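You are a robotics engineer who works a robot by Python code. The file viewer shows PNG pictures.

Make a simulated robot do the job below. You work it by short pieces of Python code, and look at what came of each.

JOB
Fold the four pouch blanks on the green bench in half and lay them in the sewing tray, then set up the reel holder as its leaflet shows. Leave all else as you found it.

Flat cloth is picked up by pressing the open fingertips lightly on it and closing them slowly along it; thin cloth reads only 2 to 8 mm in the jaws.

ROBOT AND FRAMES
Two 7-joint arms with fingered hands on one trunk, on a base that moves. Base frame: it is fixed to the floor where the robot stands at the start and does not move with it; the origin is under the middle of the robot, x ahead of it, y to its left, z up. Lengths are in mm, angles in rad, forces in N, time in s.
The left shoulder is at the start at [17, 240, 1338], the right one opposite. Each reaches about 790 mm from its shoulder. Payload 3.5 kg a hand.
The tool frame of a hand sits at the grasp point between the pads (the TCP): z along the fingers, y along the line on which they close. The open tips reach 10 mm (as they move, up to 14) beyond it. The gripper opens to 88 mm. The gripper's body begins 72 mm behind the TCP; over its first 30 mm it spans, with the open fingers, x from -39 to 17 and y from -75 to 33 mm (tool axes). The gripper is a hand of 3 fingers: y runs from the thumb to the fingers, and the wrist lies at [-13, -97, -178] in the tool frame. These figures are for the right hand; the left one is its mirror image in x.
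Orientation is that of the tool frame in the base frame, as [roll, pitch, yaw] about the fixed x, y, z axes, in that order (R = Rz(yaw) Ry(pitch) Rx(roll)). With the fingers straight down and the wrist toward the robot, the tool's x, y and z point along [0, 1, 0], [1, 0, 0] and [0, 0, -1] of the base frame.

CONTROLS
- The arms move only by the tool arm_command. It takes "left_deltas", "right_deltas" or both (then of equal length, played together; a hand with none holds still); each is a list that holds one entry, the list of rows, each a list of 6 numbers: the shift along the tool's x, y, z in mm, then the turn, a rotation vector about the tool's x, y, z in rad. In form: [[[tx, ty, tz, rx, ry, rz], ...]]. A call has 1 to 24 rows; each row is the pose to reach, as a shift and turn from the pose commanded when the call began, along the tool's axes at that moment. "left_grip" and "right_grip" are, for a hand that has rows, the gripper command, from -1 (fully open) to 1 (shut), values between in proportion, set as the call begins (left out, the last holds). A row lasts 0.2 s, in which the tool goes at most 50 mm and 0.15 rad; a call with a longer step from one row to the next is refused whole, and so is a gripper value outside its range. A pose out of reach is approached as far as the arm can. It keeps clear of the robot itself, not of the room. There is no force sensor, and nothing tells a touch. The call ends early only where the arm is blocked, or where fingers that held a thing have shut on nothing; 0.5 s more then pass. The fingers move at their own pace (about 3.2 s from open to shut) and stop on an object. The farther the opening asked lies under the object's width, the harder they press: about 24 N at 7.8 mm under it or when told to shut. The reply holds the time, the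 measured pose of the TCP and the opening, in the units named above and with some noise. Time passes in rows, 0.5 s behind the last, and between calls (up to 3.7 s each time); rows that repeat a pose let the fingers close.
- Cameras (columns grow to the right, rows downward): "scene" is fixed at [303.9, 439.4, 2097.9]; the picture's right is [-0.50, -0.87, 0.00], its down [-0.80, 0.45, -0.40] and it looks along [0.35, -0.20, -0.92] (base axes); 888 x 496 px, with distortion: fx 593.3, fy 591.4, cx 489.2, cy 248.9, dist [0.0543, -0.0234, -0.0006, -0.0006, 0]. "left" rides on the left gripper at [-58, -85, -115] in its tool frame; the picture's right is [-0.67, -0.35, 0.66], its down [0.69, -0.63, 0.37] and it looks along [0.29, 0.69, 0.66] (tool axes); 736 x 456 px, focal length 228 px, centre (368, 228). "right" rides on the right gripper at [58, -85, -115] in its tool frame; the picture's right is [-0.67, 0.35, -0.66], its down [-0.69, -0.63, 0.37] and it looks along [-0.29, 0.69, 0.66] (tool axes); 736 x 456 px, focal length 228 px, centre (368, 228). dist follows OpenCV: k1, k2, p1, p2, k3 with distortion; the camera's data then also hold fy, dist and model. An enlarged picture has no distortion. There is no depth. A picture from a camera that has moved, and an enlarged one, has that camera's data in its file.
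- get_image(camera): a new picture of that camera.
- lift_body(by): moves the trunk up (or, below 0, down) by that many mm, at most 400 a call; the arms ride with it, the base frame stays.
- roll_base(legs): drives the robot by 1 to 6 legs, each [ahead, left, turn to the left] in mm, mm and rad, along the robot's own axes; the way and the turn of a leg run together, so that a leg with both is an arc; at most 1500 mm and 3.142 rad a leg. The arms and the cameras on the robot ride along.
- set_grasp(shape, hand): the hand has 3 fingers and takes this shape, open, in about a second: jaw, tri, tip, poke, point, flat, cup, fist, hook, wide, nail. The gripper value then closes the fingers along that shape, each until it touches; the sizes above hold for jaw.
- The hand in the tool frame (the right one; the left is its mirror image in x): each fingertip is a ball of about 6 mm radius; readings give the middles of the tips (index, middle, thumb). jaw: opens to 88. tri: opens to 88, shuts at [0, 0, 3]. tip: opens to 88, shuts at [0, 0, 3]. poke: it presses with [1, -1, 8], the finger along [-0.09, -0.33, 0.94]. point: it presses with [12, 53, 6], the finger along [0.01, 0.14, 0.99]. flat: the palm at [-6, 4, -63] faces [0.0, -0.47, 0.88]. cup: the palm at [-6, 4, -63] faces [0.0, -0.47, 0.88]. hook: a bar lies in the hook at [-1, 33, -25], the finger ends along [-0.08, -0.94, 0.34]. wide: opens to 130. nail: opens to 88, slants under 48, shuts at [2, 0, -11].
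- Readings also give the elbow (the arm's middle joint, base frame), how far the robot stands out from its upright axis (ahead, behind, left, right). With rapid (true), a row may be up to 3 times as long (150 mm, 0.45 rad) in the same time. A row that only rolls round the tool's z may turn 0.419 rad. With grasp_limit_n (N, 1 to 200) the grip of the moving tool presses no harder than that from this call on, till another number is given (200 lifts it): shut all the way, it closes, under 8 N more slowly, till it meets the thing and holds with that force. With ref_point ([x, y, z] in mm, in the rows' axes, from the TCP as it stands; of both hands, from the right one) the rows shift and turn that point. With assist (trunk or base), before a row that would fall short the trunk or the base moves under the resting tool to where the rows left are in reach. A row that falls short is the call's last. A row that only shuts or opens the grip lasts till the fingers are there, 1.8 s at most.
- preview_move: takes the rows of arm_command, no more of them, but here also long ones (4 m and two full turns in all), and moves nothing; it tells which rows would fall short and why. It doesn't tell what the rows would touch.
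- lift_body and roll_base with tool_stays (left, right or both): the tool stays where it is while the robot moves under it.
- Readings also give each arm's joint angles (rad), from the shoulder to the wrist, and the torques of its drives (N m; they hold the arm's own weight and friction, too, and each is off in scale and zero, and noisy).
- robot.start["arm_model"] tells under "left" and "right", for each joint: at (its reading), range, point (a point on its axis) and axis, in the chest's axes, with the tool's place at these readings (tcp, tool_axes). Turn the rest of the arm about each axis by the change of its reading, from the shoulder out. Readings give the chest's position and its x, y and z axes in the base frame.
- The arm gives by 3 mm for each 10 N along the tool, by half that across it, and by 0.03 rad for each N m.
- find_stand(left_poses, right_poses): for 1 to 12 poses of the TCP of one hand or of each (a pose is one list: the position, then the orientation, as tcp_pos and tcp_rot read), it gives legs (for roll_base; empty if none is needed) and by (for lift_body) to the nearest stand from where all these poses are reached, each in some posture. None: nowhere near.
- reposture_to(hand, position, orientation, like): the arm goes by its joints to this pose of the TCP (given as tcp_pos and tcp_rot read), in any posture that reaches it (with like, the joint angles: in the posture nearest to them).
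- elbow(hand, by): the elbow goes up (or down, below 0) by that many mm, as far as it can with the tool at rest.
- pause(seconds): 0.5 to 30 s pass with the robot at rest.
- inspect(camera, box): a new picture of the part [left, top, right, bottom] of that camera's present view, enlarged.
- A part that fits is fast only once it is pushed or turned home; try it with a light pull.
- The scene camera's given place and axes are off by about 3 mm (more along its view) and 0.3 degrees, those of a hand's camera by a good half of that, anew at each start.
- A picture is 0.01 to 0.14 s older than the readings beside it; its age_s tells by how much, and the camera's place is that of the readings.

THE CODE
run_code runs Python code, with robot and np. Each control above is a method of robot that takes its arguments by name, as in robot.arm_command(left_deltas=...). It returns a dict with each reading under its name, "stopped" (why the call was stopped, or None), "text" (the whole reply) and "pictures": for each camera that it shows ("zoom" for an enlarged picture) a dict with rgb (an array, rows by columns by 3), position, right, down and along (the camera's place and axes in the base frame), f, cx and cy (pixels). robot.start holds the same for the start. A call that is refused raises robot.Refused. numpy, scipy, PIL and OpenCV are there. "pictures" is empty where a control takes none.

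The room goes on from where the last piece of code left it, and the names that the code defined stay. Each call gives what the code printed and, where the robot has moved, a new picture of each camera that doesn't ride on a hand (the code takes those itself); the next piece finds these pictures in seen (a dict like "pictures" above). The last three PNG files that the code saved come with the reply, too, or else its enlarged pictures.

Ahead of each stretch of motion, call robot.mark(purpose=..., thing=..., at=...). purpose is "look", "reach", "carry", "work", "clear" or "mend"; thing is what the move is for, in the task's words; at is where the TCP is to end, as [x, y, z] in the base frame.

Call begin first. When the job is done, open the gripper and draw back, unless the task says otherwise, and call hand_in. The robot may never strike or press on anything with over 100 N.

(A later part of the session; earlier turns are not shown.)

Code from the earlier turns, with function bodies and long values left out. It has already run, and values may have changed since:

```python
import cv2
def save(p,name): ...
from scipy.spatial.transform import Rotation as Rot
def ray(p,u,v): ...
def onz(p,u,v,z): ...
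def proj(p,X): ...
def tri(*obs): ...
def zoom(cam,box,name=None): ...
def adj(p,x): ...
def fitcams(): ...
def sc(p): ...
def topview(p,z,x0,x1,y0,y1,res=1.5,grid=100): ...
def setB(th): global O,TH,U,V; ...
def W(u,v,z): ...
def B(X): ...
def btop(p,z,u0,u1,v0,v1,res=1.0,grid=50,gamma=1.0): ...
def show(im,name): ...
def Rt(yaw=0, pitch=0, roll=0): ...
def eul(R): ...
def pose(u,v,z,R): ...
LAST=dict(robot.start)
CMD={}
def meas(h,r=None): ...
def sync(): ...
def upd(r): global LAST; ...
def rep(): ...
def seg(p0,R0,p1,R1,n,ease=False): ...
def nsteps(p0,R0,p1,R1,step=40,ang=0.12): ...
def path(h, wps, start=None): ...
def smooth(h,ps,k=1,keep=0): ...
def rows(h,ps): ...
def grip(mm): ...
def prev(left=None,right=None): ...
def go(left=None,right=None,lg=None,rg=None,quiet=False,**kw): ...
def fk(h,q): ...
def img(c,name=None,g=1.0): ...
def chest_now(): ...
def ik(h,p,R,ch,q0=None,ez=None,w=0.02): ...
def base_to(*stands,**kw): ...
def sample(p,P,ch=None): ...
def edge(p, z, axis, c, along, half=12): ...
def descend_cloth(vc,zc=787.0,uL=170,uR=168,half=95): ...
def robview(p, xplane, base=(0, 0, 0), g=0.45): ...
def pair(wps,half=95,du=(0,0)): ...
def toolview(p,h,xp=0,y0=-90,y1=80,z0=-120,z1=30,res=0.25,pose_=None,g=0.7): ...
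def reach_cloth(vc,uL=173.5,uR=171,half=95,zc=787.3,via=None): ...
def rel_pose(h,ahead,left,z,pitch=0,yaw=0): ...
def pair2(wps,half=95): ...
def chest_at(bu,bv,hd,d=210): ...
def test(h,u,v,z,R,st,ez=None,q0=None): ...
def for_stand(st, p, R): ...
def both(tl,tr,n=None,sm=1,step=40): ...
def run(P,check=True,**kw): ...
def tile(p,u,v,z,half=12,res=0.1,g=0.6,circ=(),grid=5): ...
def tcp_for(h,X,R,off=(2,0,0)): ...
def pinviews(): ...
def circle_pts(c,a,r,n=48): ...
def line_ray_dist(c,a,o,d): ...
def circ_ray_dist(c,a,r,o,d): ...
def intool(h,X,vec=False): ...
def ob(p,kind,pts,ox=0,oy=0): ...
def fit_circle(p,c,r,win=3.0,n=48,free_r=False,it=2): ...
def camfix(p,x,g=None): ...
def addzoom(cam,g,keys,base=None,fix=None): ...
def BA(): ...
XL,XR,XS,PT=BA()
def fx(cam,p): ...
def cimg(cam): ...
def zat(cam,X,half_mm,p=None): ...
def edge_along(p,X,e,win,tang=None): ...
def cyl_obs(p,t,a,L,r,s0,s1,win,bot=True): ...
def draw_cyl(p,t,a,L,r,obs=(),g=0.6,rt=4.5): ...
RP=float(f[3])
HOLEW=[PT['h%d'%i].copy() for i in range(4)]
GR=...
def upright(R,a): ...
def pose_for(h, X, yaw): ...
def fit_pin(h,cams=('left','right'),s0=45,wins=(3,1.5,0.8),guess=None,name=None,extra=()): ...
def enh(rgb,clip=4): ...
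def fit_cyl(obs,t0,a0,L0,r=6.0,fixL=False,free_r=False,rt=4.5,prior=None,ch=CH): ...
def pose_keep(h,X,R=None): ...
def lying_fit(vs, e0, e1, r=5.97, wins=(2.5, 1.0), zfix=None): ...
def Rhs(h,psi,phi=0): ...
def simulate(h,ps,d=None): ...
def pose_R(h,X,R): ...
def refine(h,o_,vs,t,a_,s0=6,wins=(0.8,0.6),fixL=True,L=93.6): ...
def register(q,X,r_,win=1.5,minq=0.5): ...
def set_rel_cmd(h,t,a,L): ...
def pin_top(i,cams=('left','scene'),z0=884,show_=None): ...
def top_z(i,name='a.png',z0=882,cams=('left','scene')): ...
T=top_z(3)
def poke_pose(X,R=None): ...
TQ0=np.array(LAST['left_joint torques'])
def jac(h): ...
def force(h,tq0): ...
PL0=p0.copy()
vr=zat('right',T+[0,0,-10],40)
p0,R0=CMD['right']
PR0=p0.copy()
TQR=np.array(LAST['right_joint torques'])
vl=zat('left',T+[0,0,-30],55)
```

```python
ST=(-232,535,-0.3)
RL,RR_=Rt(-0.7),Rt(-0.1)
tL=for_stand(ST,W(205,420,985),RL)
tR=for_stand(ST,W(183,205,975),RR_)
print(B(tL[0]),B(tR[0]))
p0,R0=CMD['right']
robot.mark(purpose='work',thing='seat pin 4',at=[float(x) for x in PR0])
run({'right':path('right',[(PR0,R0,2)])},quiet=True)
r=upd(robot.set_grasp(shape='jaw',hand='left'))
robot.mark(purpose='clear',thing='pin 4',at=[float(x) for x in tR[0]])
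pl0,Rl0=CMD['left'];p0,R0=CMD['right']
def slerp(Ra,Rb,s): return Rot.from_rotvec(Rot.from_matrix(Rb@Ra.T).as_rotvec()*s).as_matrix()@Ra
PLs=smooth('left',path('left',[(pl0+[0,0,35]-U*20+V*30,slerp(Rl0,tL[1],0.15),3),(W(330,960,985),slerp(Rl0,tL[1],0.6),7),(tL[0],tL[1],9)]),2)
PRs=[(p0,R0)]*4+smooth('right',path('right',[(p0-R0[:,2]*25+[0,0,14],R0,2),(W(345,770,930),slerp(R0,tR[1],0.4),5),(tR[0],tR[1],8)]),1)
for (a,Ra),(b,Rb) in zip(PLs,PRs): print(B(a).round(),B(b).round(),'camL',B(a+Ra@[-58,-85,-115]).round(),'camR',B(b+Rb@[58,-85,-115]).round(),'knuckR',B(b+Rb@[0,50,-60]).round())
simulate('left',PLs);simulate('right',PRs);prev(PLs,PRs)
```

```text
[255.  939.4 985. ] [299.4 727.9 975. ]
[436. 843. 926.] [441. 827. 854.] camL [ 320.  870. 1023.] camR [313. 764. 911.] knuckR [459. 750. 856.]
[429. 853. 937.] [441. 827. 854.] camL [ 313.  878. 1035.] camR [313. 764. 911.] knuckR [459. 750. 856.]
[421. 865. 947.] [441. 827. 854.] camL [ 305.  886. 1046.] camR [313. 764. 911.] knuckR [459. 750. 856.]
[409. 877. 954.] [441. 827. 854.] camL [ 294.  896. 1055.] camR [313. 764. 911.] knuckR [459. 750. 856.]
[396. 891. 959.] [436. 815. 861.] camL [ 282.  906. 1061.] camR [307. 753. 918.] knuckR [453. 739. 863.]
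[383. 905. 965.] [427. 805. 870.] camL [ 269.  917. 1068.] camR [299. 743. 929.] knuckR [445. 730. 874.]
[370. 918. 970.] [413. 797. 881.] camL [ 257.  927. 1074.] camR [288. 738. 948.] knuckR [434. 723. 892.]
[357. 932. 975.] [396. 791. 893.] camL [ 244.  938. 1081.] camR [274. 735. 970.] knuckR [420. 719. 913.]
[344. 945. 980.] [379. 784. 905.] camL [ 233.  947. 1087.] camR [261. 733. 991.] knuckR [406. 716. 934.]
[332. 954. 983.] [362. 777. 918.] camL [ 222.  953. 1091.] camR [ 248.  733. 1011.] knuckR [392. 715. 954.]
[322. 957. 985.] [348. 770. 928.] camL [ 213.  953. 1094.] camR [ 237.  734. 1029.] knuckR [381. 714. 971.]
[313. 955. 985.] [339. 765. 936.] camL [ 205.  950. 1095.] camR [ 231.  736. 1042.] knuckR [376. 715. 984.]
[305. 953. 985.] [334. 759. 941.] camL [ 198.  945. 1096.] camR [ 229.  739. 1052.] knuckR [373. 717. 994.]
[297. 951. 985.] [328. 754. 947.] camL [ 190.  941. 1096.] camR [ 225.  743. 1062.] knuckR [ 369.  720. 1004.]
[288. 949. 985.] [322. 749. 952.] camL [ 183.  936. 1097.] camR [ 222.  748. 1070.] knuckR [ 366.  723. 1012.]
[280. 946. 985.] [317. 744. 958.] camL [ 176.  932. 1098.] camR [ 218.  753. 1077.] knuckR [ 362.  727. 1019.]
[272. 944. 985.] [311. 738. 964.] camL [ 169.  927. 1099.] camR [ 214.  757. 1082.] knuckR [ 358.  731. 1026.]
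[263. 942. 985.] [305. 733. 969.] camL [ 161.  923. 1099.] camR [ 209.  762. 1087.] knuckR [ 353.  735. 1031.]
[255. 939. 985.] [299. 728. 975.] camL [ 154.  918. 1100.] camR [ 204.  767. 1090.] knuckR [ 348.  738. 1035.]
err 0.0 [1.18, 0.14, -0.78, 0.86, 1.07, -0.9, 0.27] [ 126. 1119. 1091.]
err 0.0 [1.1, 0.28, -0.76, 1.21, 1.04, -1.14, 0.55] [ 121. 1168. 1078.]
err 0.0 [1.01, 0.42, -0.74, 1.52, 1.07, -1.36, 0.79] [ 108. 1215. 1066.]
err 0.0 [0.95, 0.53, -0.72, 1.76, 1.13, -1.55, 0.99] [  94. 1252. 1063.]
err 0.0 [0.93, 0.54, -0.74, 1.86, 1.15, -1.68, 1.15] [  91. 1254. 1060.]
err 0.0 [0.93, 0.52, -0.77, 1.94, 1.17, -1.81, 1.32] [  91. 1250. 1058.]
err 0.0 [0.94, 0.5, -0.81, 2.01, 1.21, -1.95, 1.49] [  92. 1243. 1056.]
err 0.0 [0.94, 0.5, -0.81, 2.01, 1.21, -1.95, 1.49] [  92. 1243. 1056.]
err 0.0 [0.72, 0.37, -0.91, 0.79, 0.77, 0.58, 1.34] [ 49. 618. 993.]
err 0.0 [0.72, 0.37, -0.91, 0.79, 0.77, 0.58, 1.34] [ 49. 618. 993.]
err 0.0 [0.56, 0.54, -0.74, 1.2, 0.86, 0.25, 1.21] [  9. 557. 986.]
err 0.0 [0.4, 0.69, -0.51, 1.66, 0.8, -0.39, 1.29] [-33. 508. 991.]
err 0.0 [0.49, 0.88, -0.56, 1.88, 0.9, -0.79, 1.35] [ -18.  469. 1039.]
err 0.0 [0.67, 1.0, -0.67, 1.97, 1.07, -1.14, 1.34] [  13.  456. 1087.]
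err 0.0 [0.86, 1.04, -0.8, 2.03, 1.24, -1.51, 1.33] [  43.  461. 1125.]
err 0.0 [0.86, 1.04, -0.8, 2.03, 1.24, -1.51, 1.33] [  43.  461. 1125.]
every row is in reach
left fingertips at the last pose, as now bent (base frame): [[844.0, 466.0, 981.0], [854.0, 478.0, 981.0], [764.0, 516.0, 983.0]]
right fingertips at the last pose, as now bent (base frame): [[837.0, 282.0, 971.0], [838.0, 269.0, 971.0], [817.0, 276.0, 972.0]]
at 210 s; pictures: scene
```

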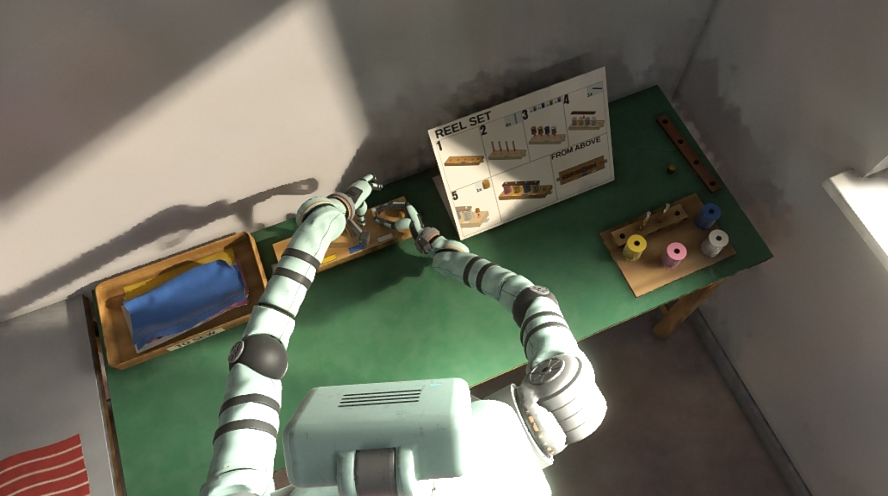

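```python
tL=for_stand(ST,W(235,425,955),RL)
tR=for_stand(ST,W(183,205,950),RR_)
PLs=smooth('left',path('left',[(pl0+[0,0,25]-U*20+V*30,slerp(Rl0,tL[1],0.15),3),(W(345,935,955),slerp(Rl0,tL[1],0.6),7),(tL[0],tL[1],9)]),2)
PRs=[(p0,R0)]*4+smooth('right',path('right',[(p0-R0[:,2]*25+[0,0,14],R0,2),(W(345,770,920),slerp(R0,tR[1],0.4),5),(tR[0],tR[1],8)]),1)
run({'left':PLs,'right':PRs},lg=grip(28),rg=grip(28))
if not LAST['stopped']:
    T3=top_z(3,cams=('scene','left'))
    robot.mark(purpose='reach',thing='last two pins',at=[float(x) for x in W(183,205,950)])
    base_to(ST)
```

```text
left B [281.4 953.5 954.6] err [-0.6  0.2 -0.4] rot err [-1. -6. -3.] open 28.3 elbow [  80. 1254. 1049.] q [0.89, 0.52, -0.81, 1.91, 1.1, -1.77, 1.33]
right B [300.2 726.5 950.1] err [ 0.8 -1.4  0.1] rot err [-2. -4.  0.] open 25.8 elbow [  34.  467. 1102.] q [0.78, 0.98, -0.76, 2.01, 1.16, -1.5, 1.29]
t 213.9 base [-196.3  916.1] 0.009 chest [-202.1  915.8 1213.8] bow 0.077 out [550.0, 260.0, 400.0, 530.0] travel [-289.0, 165.0] stopped None
scene q 1.0 [ 0.9 -0. ] left q 0.94 [-0.1 -0.1] top [444.1 829.9 881.4] [0.3, 0.3]
left B [233.8 421.8 955.2] err [0. 0. 0.] rot err [0. 0. 0.] open 28.3 elbow [ 133.  774. 1049.] q [0.88, 0.53, -0.81, 1.92, 1.1, -1.77, 1.32]
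right B [182.2 199.9 949.7] err [0. 0. 0.] rot err [0. 0. 0.] open 25.8 elbow [-149.   36. 1101.] q [0.78, 0.98, -0.76, 2.01, 1.16, -1.51, 1.3]
t 216.2 base [-233.1  535.9] -0.293 chest [-239.2  529.3 1213.8] bow 0.077 out [550.0, 260.0, 400.0, 530.0] travel [-289.0, 165.0] stopped None
at 216 s; pictures: scene, a.png
```

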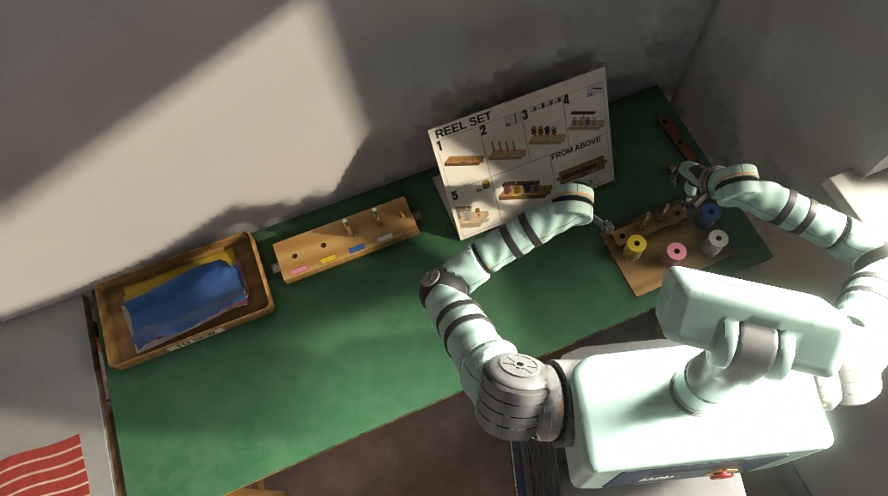

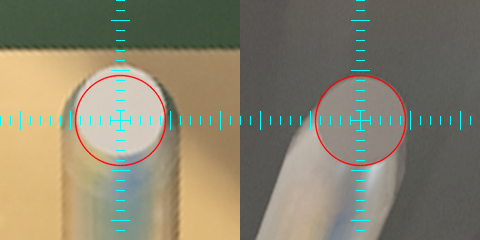

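```python
def look_top(X,r,cams,half=16,win=2.5,name='a.png'):
    ims=[];obs=[];out={}
    for c in cams:
        try: q=zat(c,X,half)
        except Exception as e: print(c,'no view');continue
        f=fit_circle(q,X,r,win=win)
        if f: print(c,'q',round(f[2],2),'off',np.round(B(f[0])-B(X),2)[:2],end=' | ');out[c]=f[0];obs.append((q,*proj(q,f[0])))
        ims.append(tile(q,*B(X),half=max(12,r+5),res=0.1*max(1,(r+5)/12),circ=(r,)))
    print()
    im=np.hstack(ims)
    if name: show(im,name)
    return out,im
o1,i1=look_top(PT['p1'],4.5,('left','right','scene'),name=None)
o2_,i2=look_top(PT['p2'],4.5,('left','right','scene'),name=None)
show(np.vstack([i1,i2]),'a.png')
save(cimg('right'),'b.png');save(cimg('left'),'c.png')
```

```text
left q 0.94 off [0.  0.5] | right q 0.92 off [-0.2 -0.4] | scene q 0.92 off [-0.2  0. ] | 
left q 0.85 off [-0.   0.6] | right q 0.96 off [-0.2 -0.4] | scene q 0.96 off [-0.2 -0. ] |
at 216 s; pictures: a.png, b.png, c.png
```

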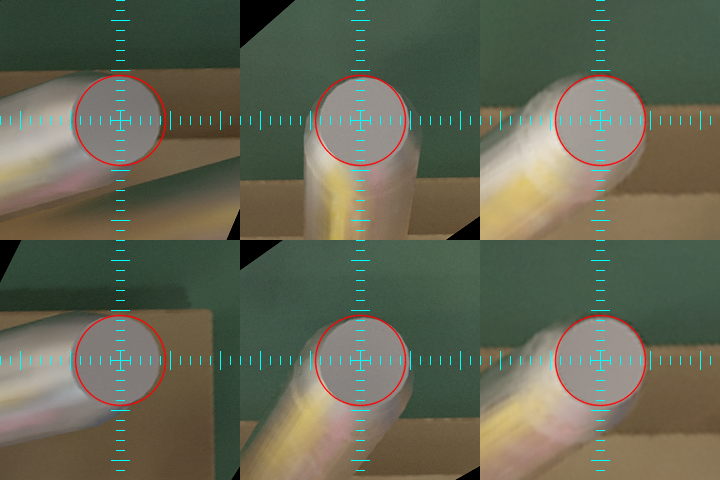

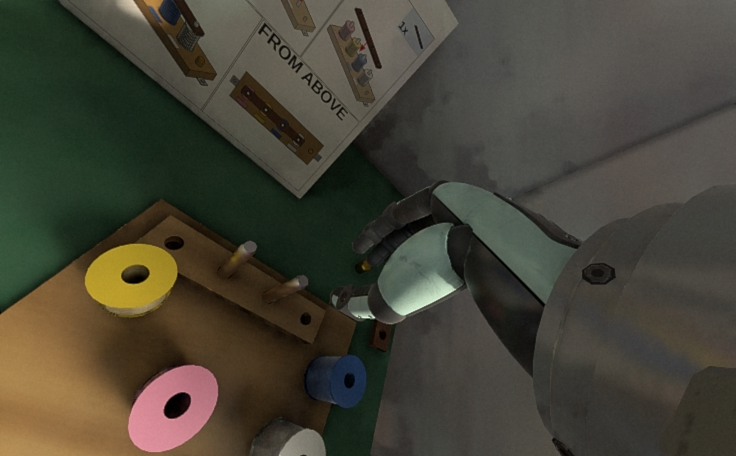

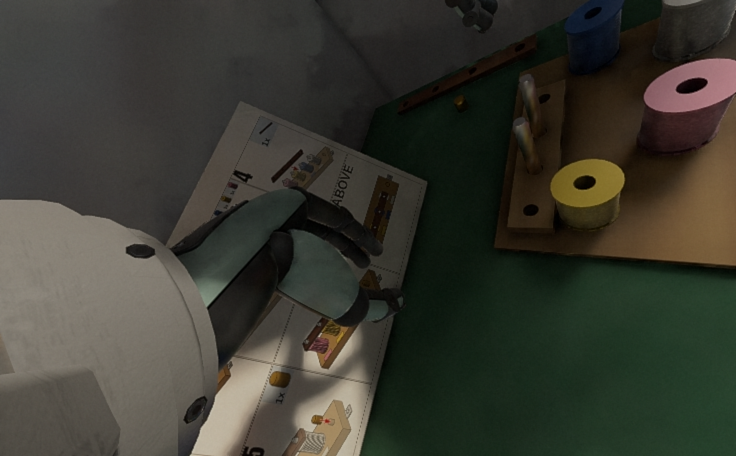

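```python
X2=o2_['right'].copy();X1=o1['left'].copy()
gR=X2+[0,0,-16]-RR_@np.array([-1.8,0.5,0])
robot.mark(purpose='reach',thing='pin',at=[float(x) for x in gR])
run({'right':path('right',[(gR+[0,0,32],RR_,2),(gR,RR_,3)])},quiet=True)
print(B(meas('right')[0])-B(gR))
run({'right':[CMD['right']]*7},rg=1,grasp_limit_n=6,quiet=True)
print(LAST['t'],LAST['right_opening'],LAST['right_fingertips'])
robot.mark(purpose='carry',thing='pin',at=[float(x) for x in gR+[0,0,110]])
run({'right':path('right',[(gR+[0,0,12],RR_,2)])},quiet=True)
print(LAST['t'],LAST['right_opening'],LAST['right_fingertips'])
p,R=meas('right')
vr=zat('right',p+[0,0,-15],45);vl=zat('left',p+[0,0,-15],45);vs_=zat('scene',p+[0,0,-15],45)
for q,nm in((vr,'a.png'),(vl,'b.png'),(vs_,'c.png')):
    show(draw_cyl(q,X2+[0,0,12],np.array([0,0,-1.]),93.6,RP),nm)
```

```text
[0.6 2.  0.2]
219.9 4.4 [[5.5, 3.8, 3.2], [-8.9, 8.5, 3.1], [0.6, -10.0, 1.8]]
220.8 4.4 [[5.5, 3.8, 3.2], [-8.9, 8.5, 3.1], [0.6, -10.0, 1.8]]
at 221 s; pictures: scene, a.png, b.png, c.png
```

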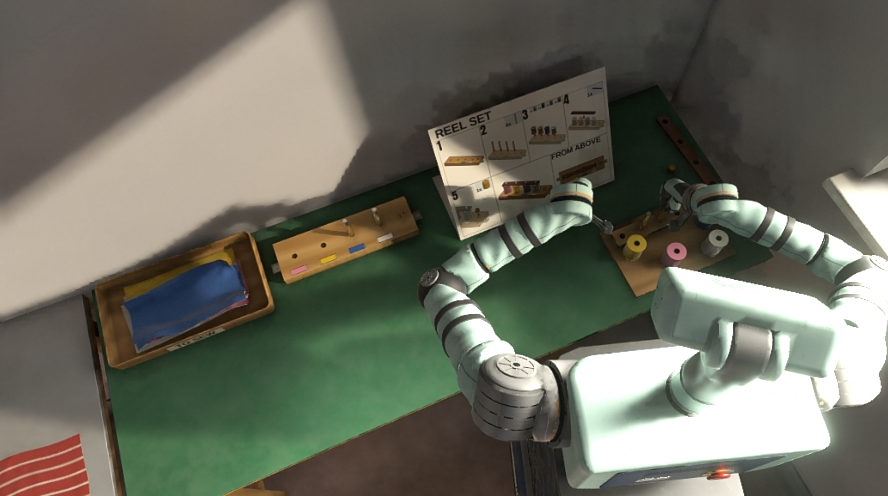

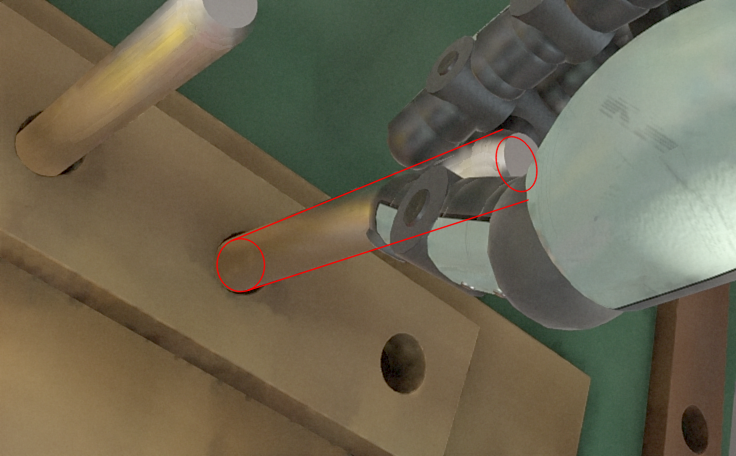

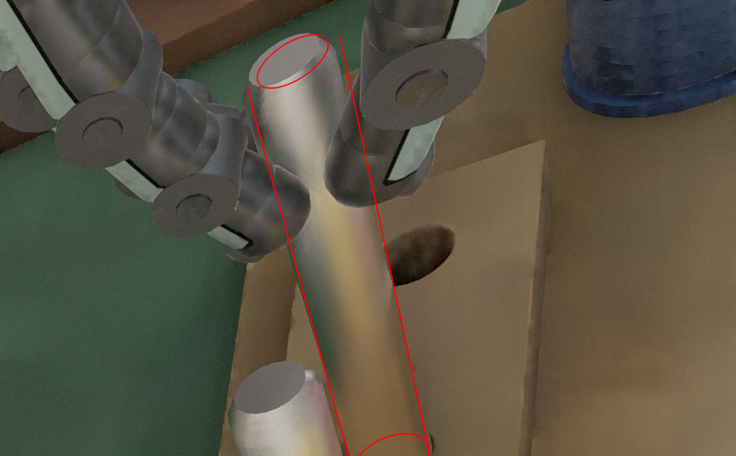

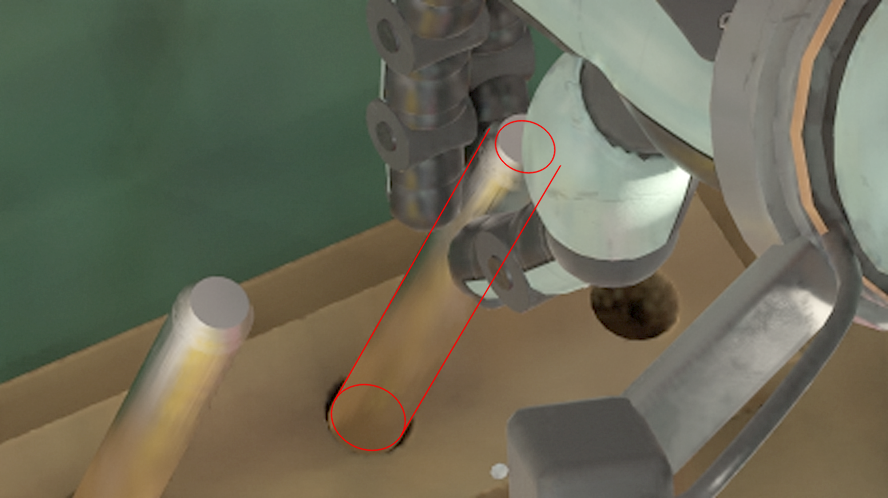

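```python
Xt=X2+[0,0,12]
def snap():
    q=fx('right',zoom('right',BOXR));ql=fx('left',zoom('left',BOXL));return q,ql
def boxof(cam,X,half):
    p=cimg(cam);pts=np.vstack([X+d*half for d in np.vstack([np.eye(3),-np.eye(3)])]);uv=proj(p,pts)
    return [*np.floor(uv.min(0)),*np.ceil(uv.max(0))]
BOXR=boxof('right',Xt+[0,0,-12],22);BOXL=boxof('left',Xt+[0,0,-12],22)
s0=snap()
r=upd(robot.pause(seconds=3));print(LAST['t'],LAST['right_opening'],LAST['right_fingertips'])
s1=snap()
for k,nm in((0,'a.png'),(1,'b.png')):
    A=cv2.cvtColor(s0[k]['rgb'],cv2.COLOR_RGB2GRAY);C=cv2.cvtColor(s1[k]['rgb'],cv2.COLOR_RGB2GRAY)
    im=np.stack([A,C,C],2);show((255*(im/255.)**0.6).astype(np.uint8),nm)
    for s_ in(s0,s1):
        f=fit_circle(s_[k],Xt,4.5,win=2.5);print(k,f and (np.round(B(f[0])-B(Xt),2).tolist(),f[2]))
```

```text
223.8 4.4 [[5.5, 3.8, 3.2], [-8.9, 8.5, 3.1], [0.6, -10.0, 1.8]]
0 ([1.56, -1.18, 0.0], 0.6458333333333334)
0 ([1.51, -1.28, 0.0], 0.6666666666666666)
1 ([1.14, -0.97, 0.0], 0.9166666666666666)
1 ([1.15, -1.2, 0.0], 0.9166666666666666)
at 224 s; pictures: scene, a.png, b.png
```

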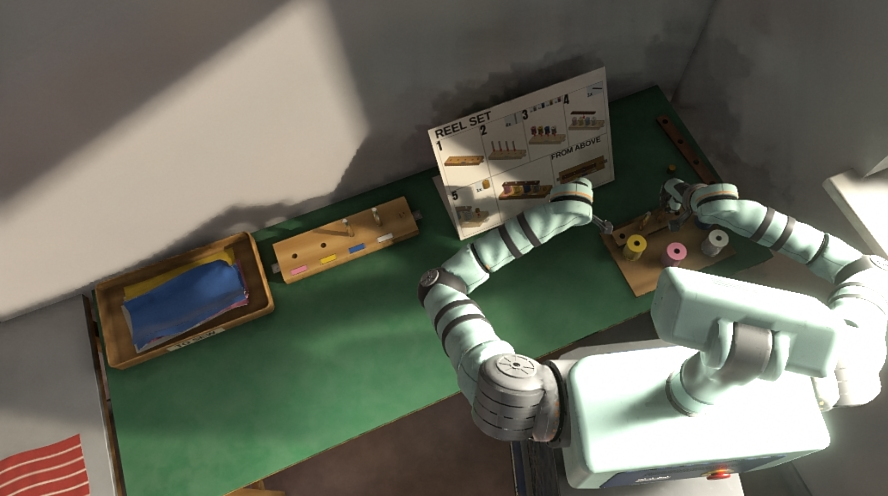

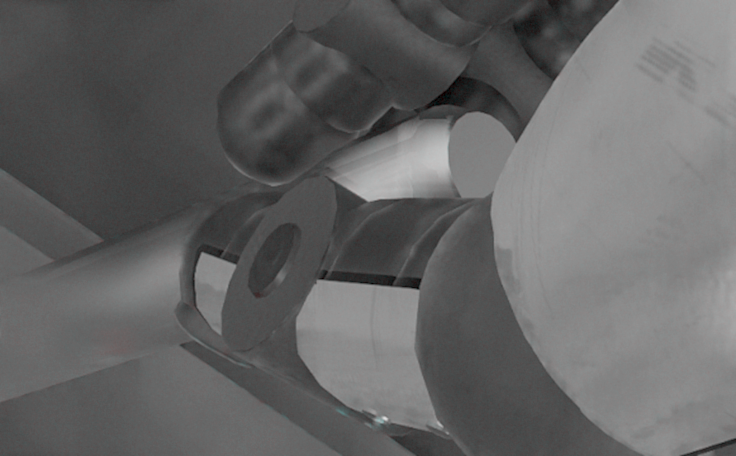

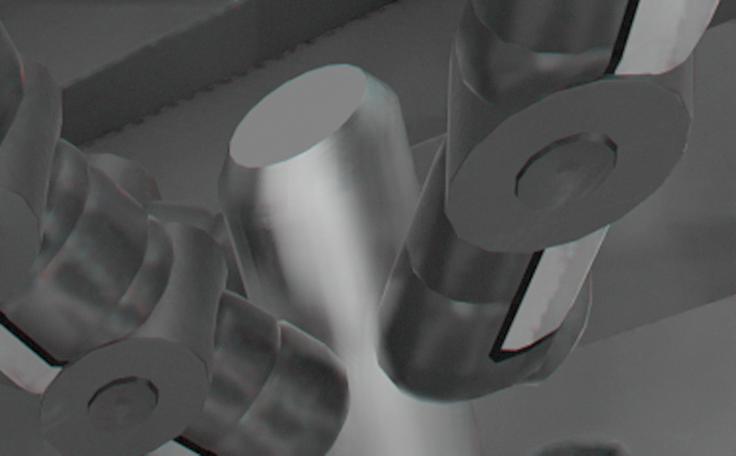

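```python
gL=X1+[0,0,-16]-RL@np.array([1.0,0.5,0])
p0,R0=CMD['right'];pl0,Rl0=CMD['left']
for wp,yw in(((175,110,985),-0.1),((175,110,985),-0.4),((200,120,985),-0.4),((200,120,985),-0.7)):
    PRs=smooth('right',path('right',[(p0+[0,0,25],R0,2),(p0+[0,0,85],R0,2),(W(*wp),Rt(yw),4)]),1)
    print(wp,yw);simulate('right',PRs[-2:])
PLs=[(pl0,Rl0)]*3+smooth('left',path('left',[(gL+[0,0,55]+V*20,RL,6),(gL+[0,0,32],RL,2)]),1)
simulate('left',PLs)
```

```text
(175, 110, 985) -0.1
err 0.0 [0.76, 1.15, -0.67, 1.95, 1.31, -1.37, 1.08] [-180.   12. 1135.]
err 0.0 [0.74, 1.2, -0.63, 1.91, 1.35, -1.32, 0.99] [-191.    7. 1143.]
err 0.0 [0.74, 1.2, -0.63, 1.91, 1.35, -1.32, 0.99] [-191.    7. 1143.]
(175, 110, 985) -0.4
err 0.0 [0.78, 1.11, -0.69, 1.98, 1.24, -1.55, 1.42] [-169.   16. 1131.]
err 0.0 [0.77, 1.15, -0.67, 1.96, 1.26, -1.56, 1.45] [-177.   12. 1138.]
err 0.0 [0.77, 1.15, -0.67, 1.96, 1.26, -1.56, 1.45] [-177.   12. 1138.]
(200, 120, 985) -0.4
err 0.0 [0.83, 1.05, -0.71, 1.92, 1.24, -1.58, 1.42] [-150.   25. 1125.]
err 0.0 [0.84, 1.07, -0.7, 1.88, 1.25, -1.59, 1.44] [-152.   23. 1130.]
err 0.0 [0.84, 1.07, -0.7, 1.88, 1.25, -1.59, 1.44] [-152.   23. 1130.]
(200, 120, 985) -0.7
err 0.0 [0.86, 1.0, -0.74, 1.92, 1.23, -1.79, 1.73] [-136.   33. 1120.]
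err 0.0 [0.89, 1.0, -0.74, 1.87, 1.26, -1.88, 1.86] [-131.   33. 1124.]
err 0.0 [0.89, 1.0, -0.74, 1.87, 1.26, -1.88, 1.86] [-131.   33. 1124.]
err 0.0 [0.9, 0.51, -0.82, 1.9, 1.09, -1.77, 1.33] [ 136.  767. 1049.]
err 0.0 [0.9, 0.51, -0.82, 1.9, 1.09, -1.77, 1.33] [ 136.  767. 1049.]
err 0.0 [0.9, 0.51, -0.82, 1.9, 1.09, -1.77, 1.33] [ 136.  767. 1049.]
err 0.0 [0.92, 0.44, -0.85, 1.85, 1.06, -1.78, 1.36] [ 135.  744. 1046.]
err 0.0 [0.94, 0.37, -0.88, 1.79, 1.02, -1.78, 1.38] [ 132.  722. 1044.]
err 0.0 [0.97, 0.3, -0.91, 1.72, 0.99, -1.77, 1.4] [ 129.  700. 1044.]
err 0.0 [0.99, 0.24, -0.93, 1.65, 0.95, -1.75, 1.41] [ 124.  677. 1045.]
err 0.0 [1.02, 0.17, -0.95, 1.56, 0.92, -1.72, 1.42] [ 118.  655. 1048.]
err 0.0 [1.04, 0.11, -0.98, 1.48, 0.89, -1.68, 1.41] [ 112.  637. 1050.]
err 0.0 [1.06, 0.07, -1.0, 1.41, 0.86, -1.63, 1.4] [ 107.  625. 1052.]
err 0.0 [1.07, 0.04, -1.01, 1.34, 0.83, -1.57, 1.39] [ 103.  616. 1053.]
err 0.0 [1.07, 0.04, -1.01, 1.34, 0.83, -1.57, 1.39] [ 103.  616. 1053.]
at 224 s; pictures: none, as the robot has not moved
```

```python
PRs=smooth('right',path('right',[(p0+[0,0,25],R0,2),(p0+[0,0,80],R0,2),(W(190,125,975),Rt(-0.3),4)]),1)
PLs=[(pl0,Rl0)]*3+smooth('left',path('left',[(gL+[0,0,55]+V*20,RL,6),(gL+[0,0,34],RL,2)]),1)
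robot.mark(purpose='reach',thing='last pin',at=[float(x) for x in gL])
run({'left':PLs,'right':PRs})
print(LAST['right_fingertips'],LAST['left_fingertips'])
o1b,_=look_top(PT['p1'],4.5,('left','right','scene'))
print(intool('left',o1b['left']))
save(cimg('left'),'b.png')
```

```text
Traceback (most recent call last):
  File "code125", line 4, in <module>
    run({'left':PLs,'right':PRs})
    ~~~^^^^^^^^^^^^^^^^^^^^^^^^^^
  File "code70", line 15, in run
    k={h+'_deltas':rows(h,P[h]) for h in P};r=robot.preview_move(**k)
                                              ~~~~~~~~~~~~~~~~~~^^^^^
Refused: give rows for one hand, or as many for the one as for the other
at 224 s; pictures: none, as the robot has not moved
```

```python
_run0=run
def run(P,check=True,**kw):
    n=max(len(v) for v in P.values());P={h:list(v)+[v[-1]]*(n-len(v)) for h,v in P.items()}
    return _run0(P,check,**kw)
run({'left':PLs,'right':PRs})
print(LAST['right_fingertips'],LAST['left_fingertips'])
o1b,_=look_top(PT['p1'],4.5,('left','right','scene'))
print(intool('left',o1b['left']))
save(cimg('left'),'b.png')
```

```text
left B [184.4 259.7 902.3] err [0.5 1.6 0. ] rot err [-0.  3. -1.] open 28.3 elbow [ 100.  620. 1050.] q [1.05, 0.04, -0.99, 1.36, 0.83, -1.59, 1.38]
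right B [190.4 127.  976.3] err [0.4 2.  1.3] rot err [-5.  1. -1.] open 4.4 elbow [-164.   20. 1125.] q [0.79, 1.08, -0.68, 1.92, 1.24, -1.53, 1.34]
t 226.4 base [-233.1  535.9] -0.293 chest [-237.9  533.8 1213.8] bow 0.077 out [570.0, 260.0, 300.0, 550.0] travel [-289.0, 165.0] stopped None
[[5.5, 3.8, 3.2], [-8.9, 8.5, 3.1], [-0.5, -9.9, 2.2]] [[-5.5, 20.2, 3.2], [9.2, 20.0, 2.6], [0.3, -21.2, 2.1]]
left q 0.94 off [-0.2  0.1] | right q 0.81 off [-0.1 -0.2] | scene q 0.5 off [-0.6  1.4] | 
[-0.9  1.3 18. ]
at 226 s; pictures: scene, a.png, b.png
```

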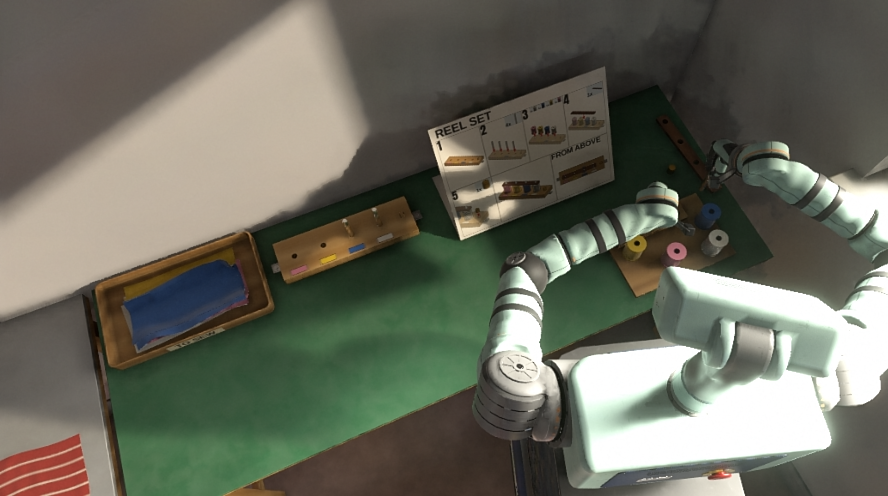

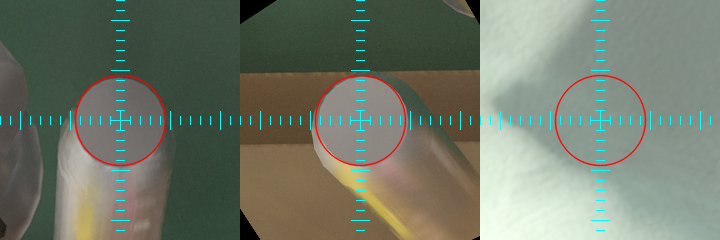

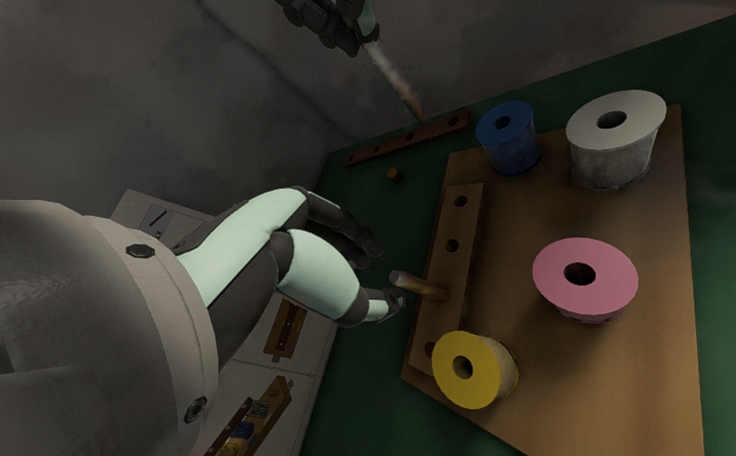

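```python
gL2=gL-RL[:,0]*0.8+RL[:,1]*0.3
run({'left':path('left',[(gL2,RL,3)])},quiet=True)
print(intool('left',o1b['left']))
run({'left':[CMD['left']]*8},lg=1,grasp_limit_n=6,quiet=True)
print(LAST['t'],LAST['left_opening'],LAST['left_fingertips'],LAST['right_fingertips'])
p,R=meas('left')
vl=zat('left',p+[0,0,-5],35);vr=zat('right',p+[0,0,-5],35)
for q,nm in((vl,'a.png'),(vr,'b.png')): show(draw_cyl(q,X1,np.array([0,0,-1.]),93.6,RP),nm)
```

```text
[ -1.    1.1 -15.4]
231.3 3.9 [[-6.1, 5.4, 3.8], [8.7, 4.8, 2.9], [-0.3, -12.3, 2.4]] [[4.8, 3.3, 3.5], [-10.3, 8.6, 4.2], [-0.4, -9.2, 1.9]]
at 231 s; pictures: scene, a.png, b.png
```

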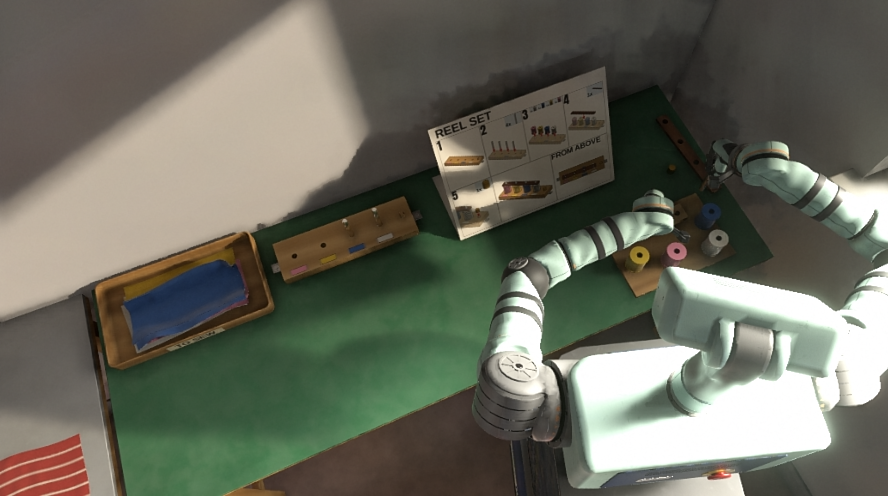

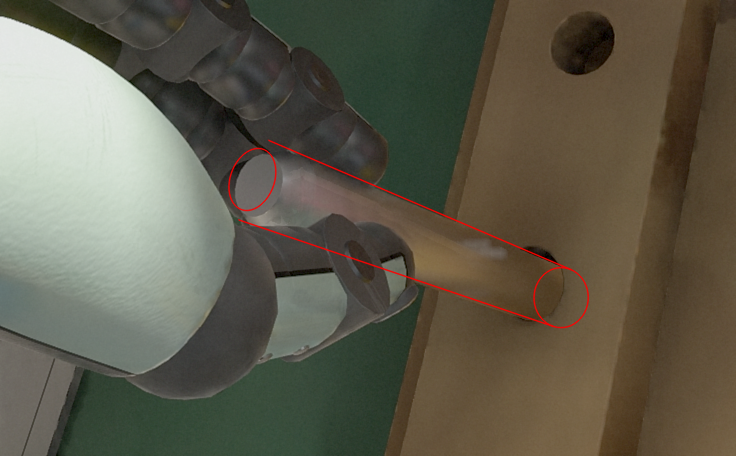

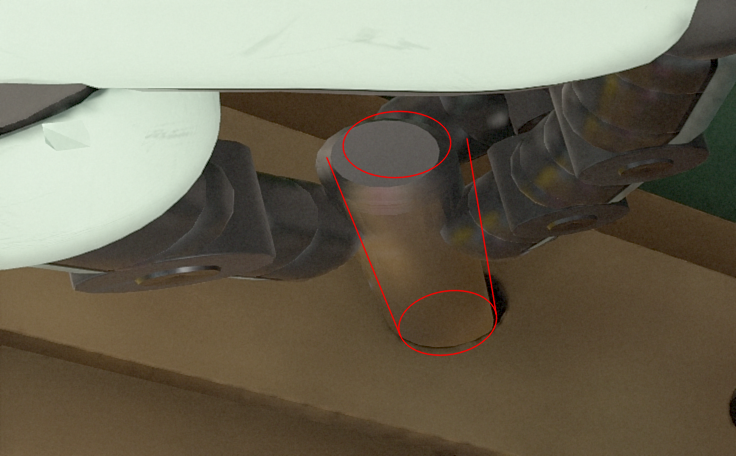

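```python
z1=zoom('scene',[590,180,750,310]);show((255*(z1['rgb']/255.)**0.6).astype(np.uint8),'a.png')
pl=cimg('left');pr=cimg('right')
for q,nm in((pl,'b.png'),(pr,'c.png')):
    im=np.ascontiguousarray((255*(q['rgb']/255.)**0.6).astype(np.uint8))
    for k in('ry','rp','rw','rb'):
        P=proj(q,circle_pts(PT[k],np.array([0,0,1.]),22));cv2.polylines(im,[np.round(P).astype(np.int32)],True,(255,0,0),1)
    show(im,nm)
rep()
```

```text
left B [184.1 258.3 868.3] err [0.5 1.  0. ] rot err [-2.  3. -1.] open 3.9 elbow [  93.  620. 1041.] q [1.02, 0.03, -1.04, 1.29, 0.75, -1.48, 1.35]
right B [190.4 127.2 976.4] err [0.4 2.2 1.4] rot err [-5.  1. -1.] open 2.8 elbow [-164.   20. 1125.] q [0.79, 1.08, -0.68, 1.92, 1.24, -1.53, 1.34]
t 231.3 base [-233.1  535.9] -0.293 chest [-237.9  534.2 1213.8] bow 0.076 out [570.0, 260.0, 310.0, 550.0] travel [-289.0, 165.0] stopped None
at 231 s; pictures: a.png, b.png, c.png
```

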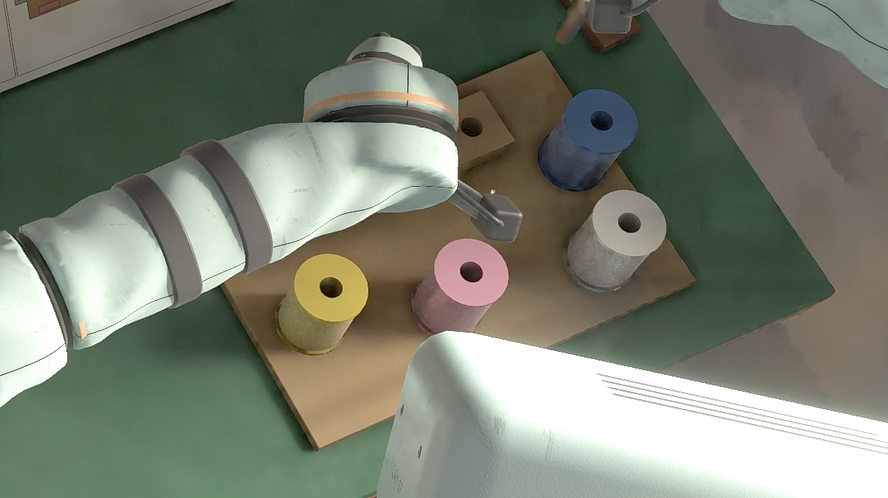

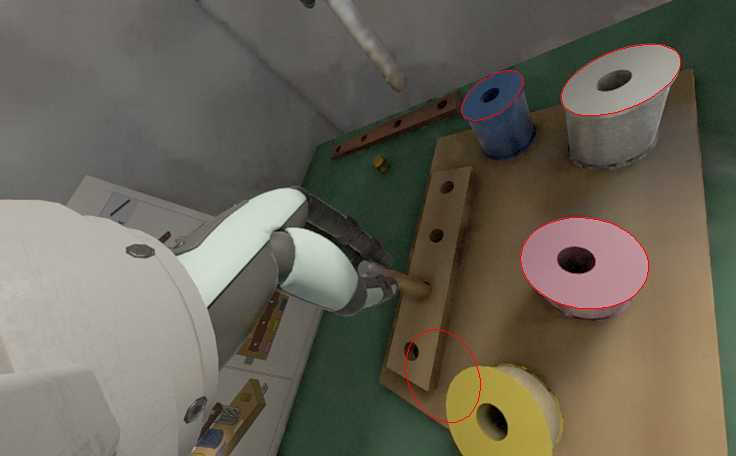

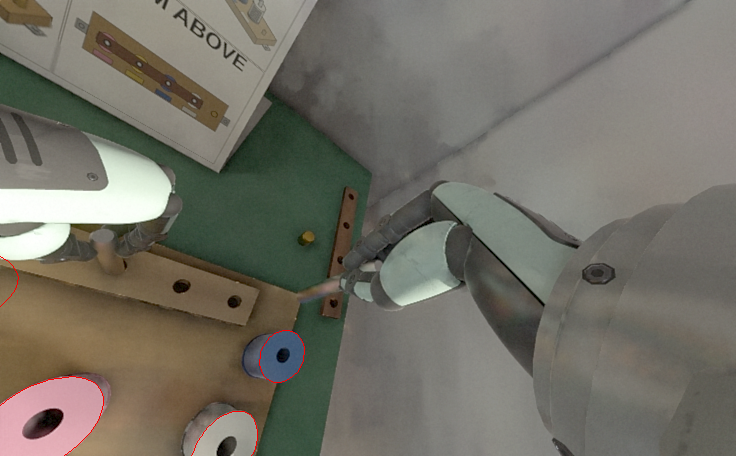

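```python
SH=(-200,975,0.0)
p0,R0=CMD['left']
robot.mark(purpose='carry',thing='pins to the holder',at=[float(x) for x in HOLEW[1]+[0,0,95]])
run({'left':path('left',[(p0+[0,0,24],R0,2),(p0+[0,0,100]+V*25,R0,3)])},quiet=True)
print(LAST['left_opening'],LAST['left_fingertips'],LAST['right_opening'],LAST['right_fingertips'],LAST['stopped'])
if not LAST['stopped'] and LAST['left_opening']>1.5:
    base_to(SH)
    print(LAST['left_fingertips'],LAST['right_fingertips'])
save(cimg('left'),'a.png');save(cimg('right'),'b.png')
```

```text
3.9 [[-6.1, 5.4, 3.8], [8.7, 4.8, 2.9], [-1.1, -12.8, 3.1]] 3.0 [[4.8, 3.3, 3.5], [-8.9, 7.9, 3.4], [-0.4, -9.2, 1.9]] None
left B [275.8 859.2 968.4] err [0. 0. 0.] rot err [0. 0. 0.] open 4.1 elbow [ 116. 1178. 1071.] q [1.11, 0.13, -0.92, 1.57, 1.02, -1.83, 1.48]
right B [326.8 711.2 975.9] err [0. 0. 0.] rot err [0. 0. 0.] open 3.0 elbow [  18.  506. 1125.] q [0.79, 1.08, -0.68, 1.92, 1.23, -1.53, 1.34]
t 236.1 base [-194.8  978.2] -0.008 chest [-200.6  977.8 1213.9] bow 0.076 out [570.0, 260.0, 300.0, 550.0] travel [-289.0, 165.0] stopped None
[[-6.1, 5.4, 3.8], [8.7, 4.8, 2.9], [-1.1, -12.8, 3.1]] [[4.8, 3.3, 3.5], [-8.9, 7.9, 3.4], [1.5, -9.3, 2.5]]
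at 236 s; pictures: scene, a.png, b.png
```

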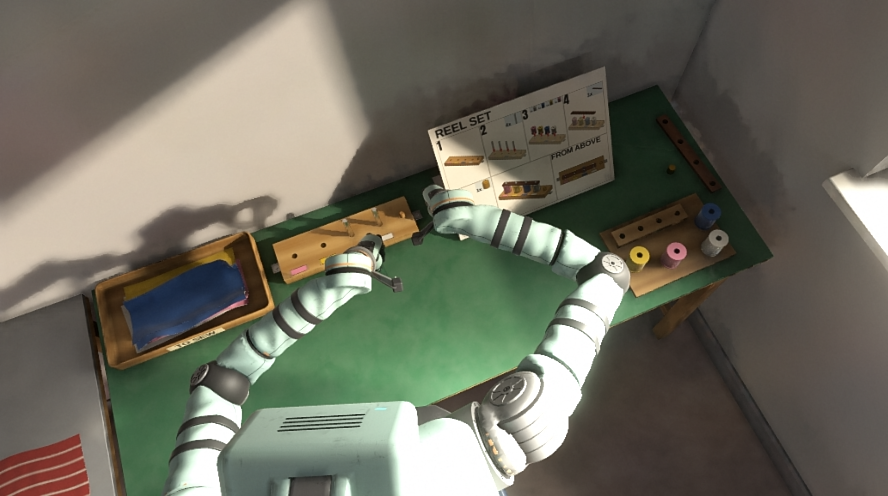

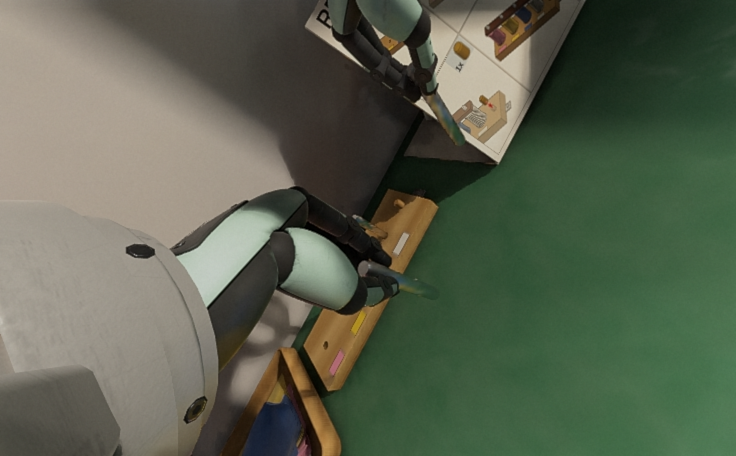

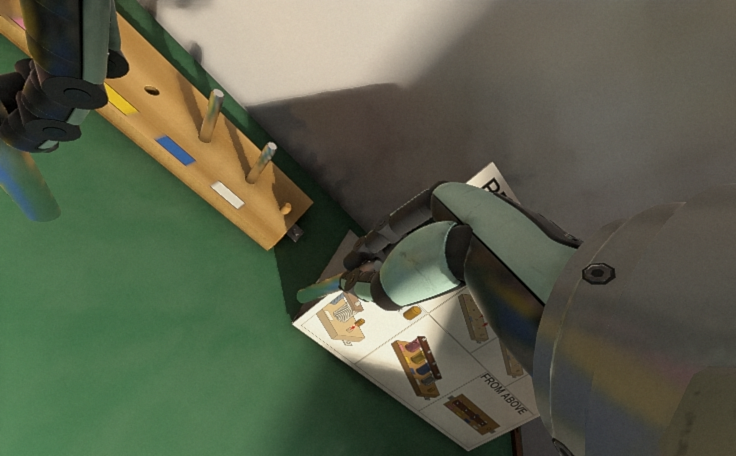

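```python
GR['right']=dict(t=np.array([-3.8,0.3,-16.]),a=np.array([0,0,1.]),L=93.6)
GR['left']=dict(t=np.array([0.8,-1.5,-15.4]),a=np.array([0,0,1.]),L=93.6)
def held_views(h,cams,half=58):
    g=GR[h];p,R=meas(h);t0=p+R@g['t'];a0=R@g['a'];vs=[]
    for c in cams: vs.append(zat(c,t0+a0*50,half))
    return t0,a0,vs
tr0,ar0,vR=held_views('right',('right','left'))
tl0,al0,vL=held_views('left',('left','right'))
show(np.vstack([np.hstack([enh(draw_cyl(q,tr0,ar0,93.6,RP),2) for q in vR]),np.hstack([enh(draw_cyl(q,tl0,al0,93.6,RP),2) for q in vL])]),'a.png')
```

```text
at 236 s; pictures: a.png
```

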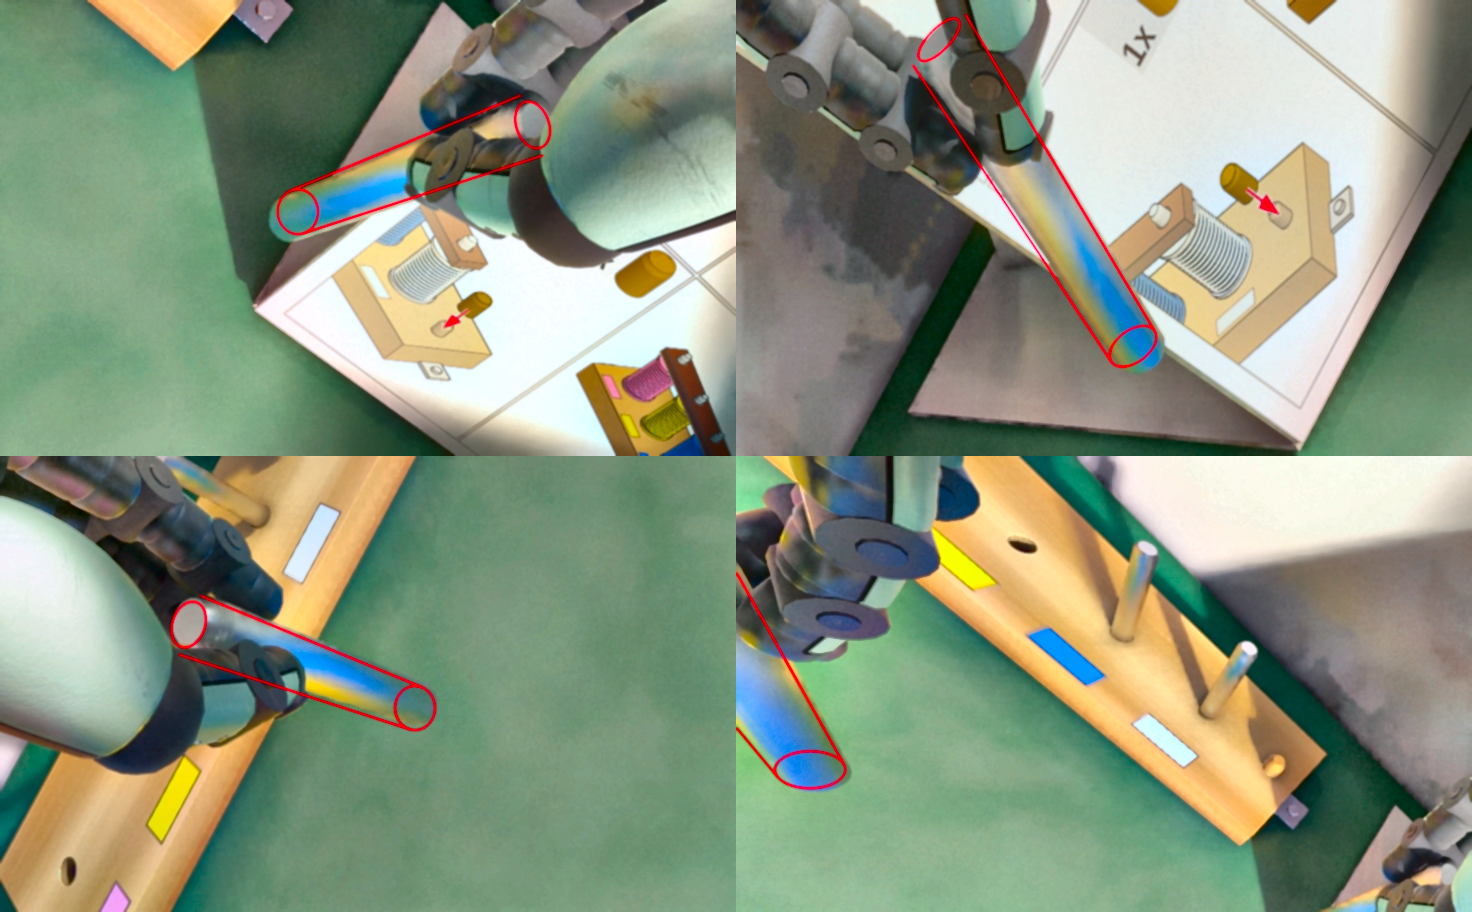

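```python
GR['right']['a']=np.array([-0.005,-0.02,1.]);GR['right']['t']=np.array([-3.8,0.3,-15.])
H=HOLEW[1]
pH,RH=pose_for('right',H+np.array([0,0,14.]),0.4)
robot.mark(purpose='carry',thing='pin to hole 2',at=[float(x) for x in pH])
P=both([(W(330,1030,965),Rt(-0.35),5),(W(385,1125,950),Rt(-0.3),4),(W(400,1135,945),Rt(-0.3),3)],
       [(W(350,860,965),Rt(0.2),5),(W(415,955,925),Rt(0.35),4),(pH,RH,3)],sm=2)
for (a,Ra),(b,Rb) in zip(P['left'],P['right']): print(B(a).round(),B(b).round(),'cams',np.linalg.norm(a+Ra@[-58,-85,-115]-b-Rb@[58,-85,-115]).round())
simulate('right',P['right'][-2:]);simulate('left',P['left'][-2:]);prev(P['left'],P['right'])
```

```text
[287. 893. 968.] [331. 741. 974.] cams 96.0
[297. 928. 967.] [336. 771. 972.] cams 97.0
[308. 962. 966.] [341. 800. 969.] cams 100.0
[319. 995. 965.] [346. 830. 967.] cams 103.0
[ 331. 1026.  964.] [354. 858. 962.] cams 107.0
[ 344. 1053.  961.] [367. 883. 955.] cams 110.0
[ 358. 1078.  958.] [382. 908. 945.] cams 113.0
[ 371. 1100.  954.] [398. 930. 935.] cams 117.0
[ 382. 1117.  951.] [412. 948. 925.] cams 120.0
[ 389. 1127.  948.] [423. 960. 916.] cams 122.0
[ 395. 1132.  947.] [433. 968. 907.] cams 125.0
[ 400. 1135.  945.] [442. 974. 899.] cams 127.0
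err 0.0 [1.16, 0.31, -0.92, 1.04, 1.03, -1.16, 0.84] [ 131.  728. 1097.]
err 0.0 [1.18, 0.27, -0.93, 0.93, 1.03, -1.08, 0.76] [ 132.  742. 1098.]
err 0.0 [1.18, 0.27, -0.93, 0.93, 1.03, -1.08, 0.76] [ 132.  742. 1098.]
err 0.0 [0.89, 0.66, -0.64, 1.54, 1.14, -1.46, 0.9] [  86. 1349. 1072.]
err 0.0 [0.9, 0.66, -0.64, 1.51, 1.14, -1.44, 0.87] [  87. 1348. 1072.]
err 0.0 [0.9, 0.66, -0.64, 1.51, 1.14, -1.44, 0.87] [  87. 1348. 1072.]
every row is in reach
left fingertips at the last pose, as now bent (base frame): [[976.0, 663.0, 941.0], [981.0, 677.0, 942.0], [962.0, 675.0, 942.0]]
right fingertips at the last pose, as now bent (base frame): [[998.0, 512.0, 895.0], [1007.0, 500.0, 894.0], [988.0, 504.0, 896.0]]
at 236 s; pictures: scene
```

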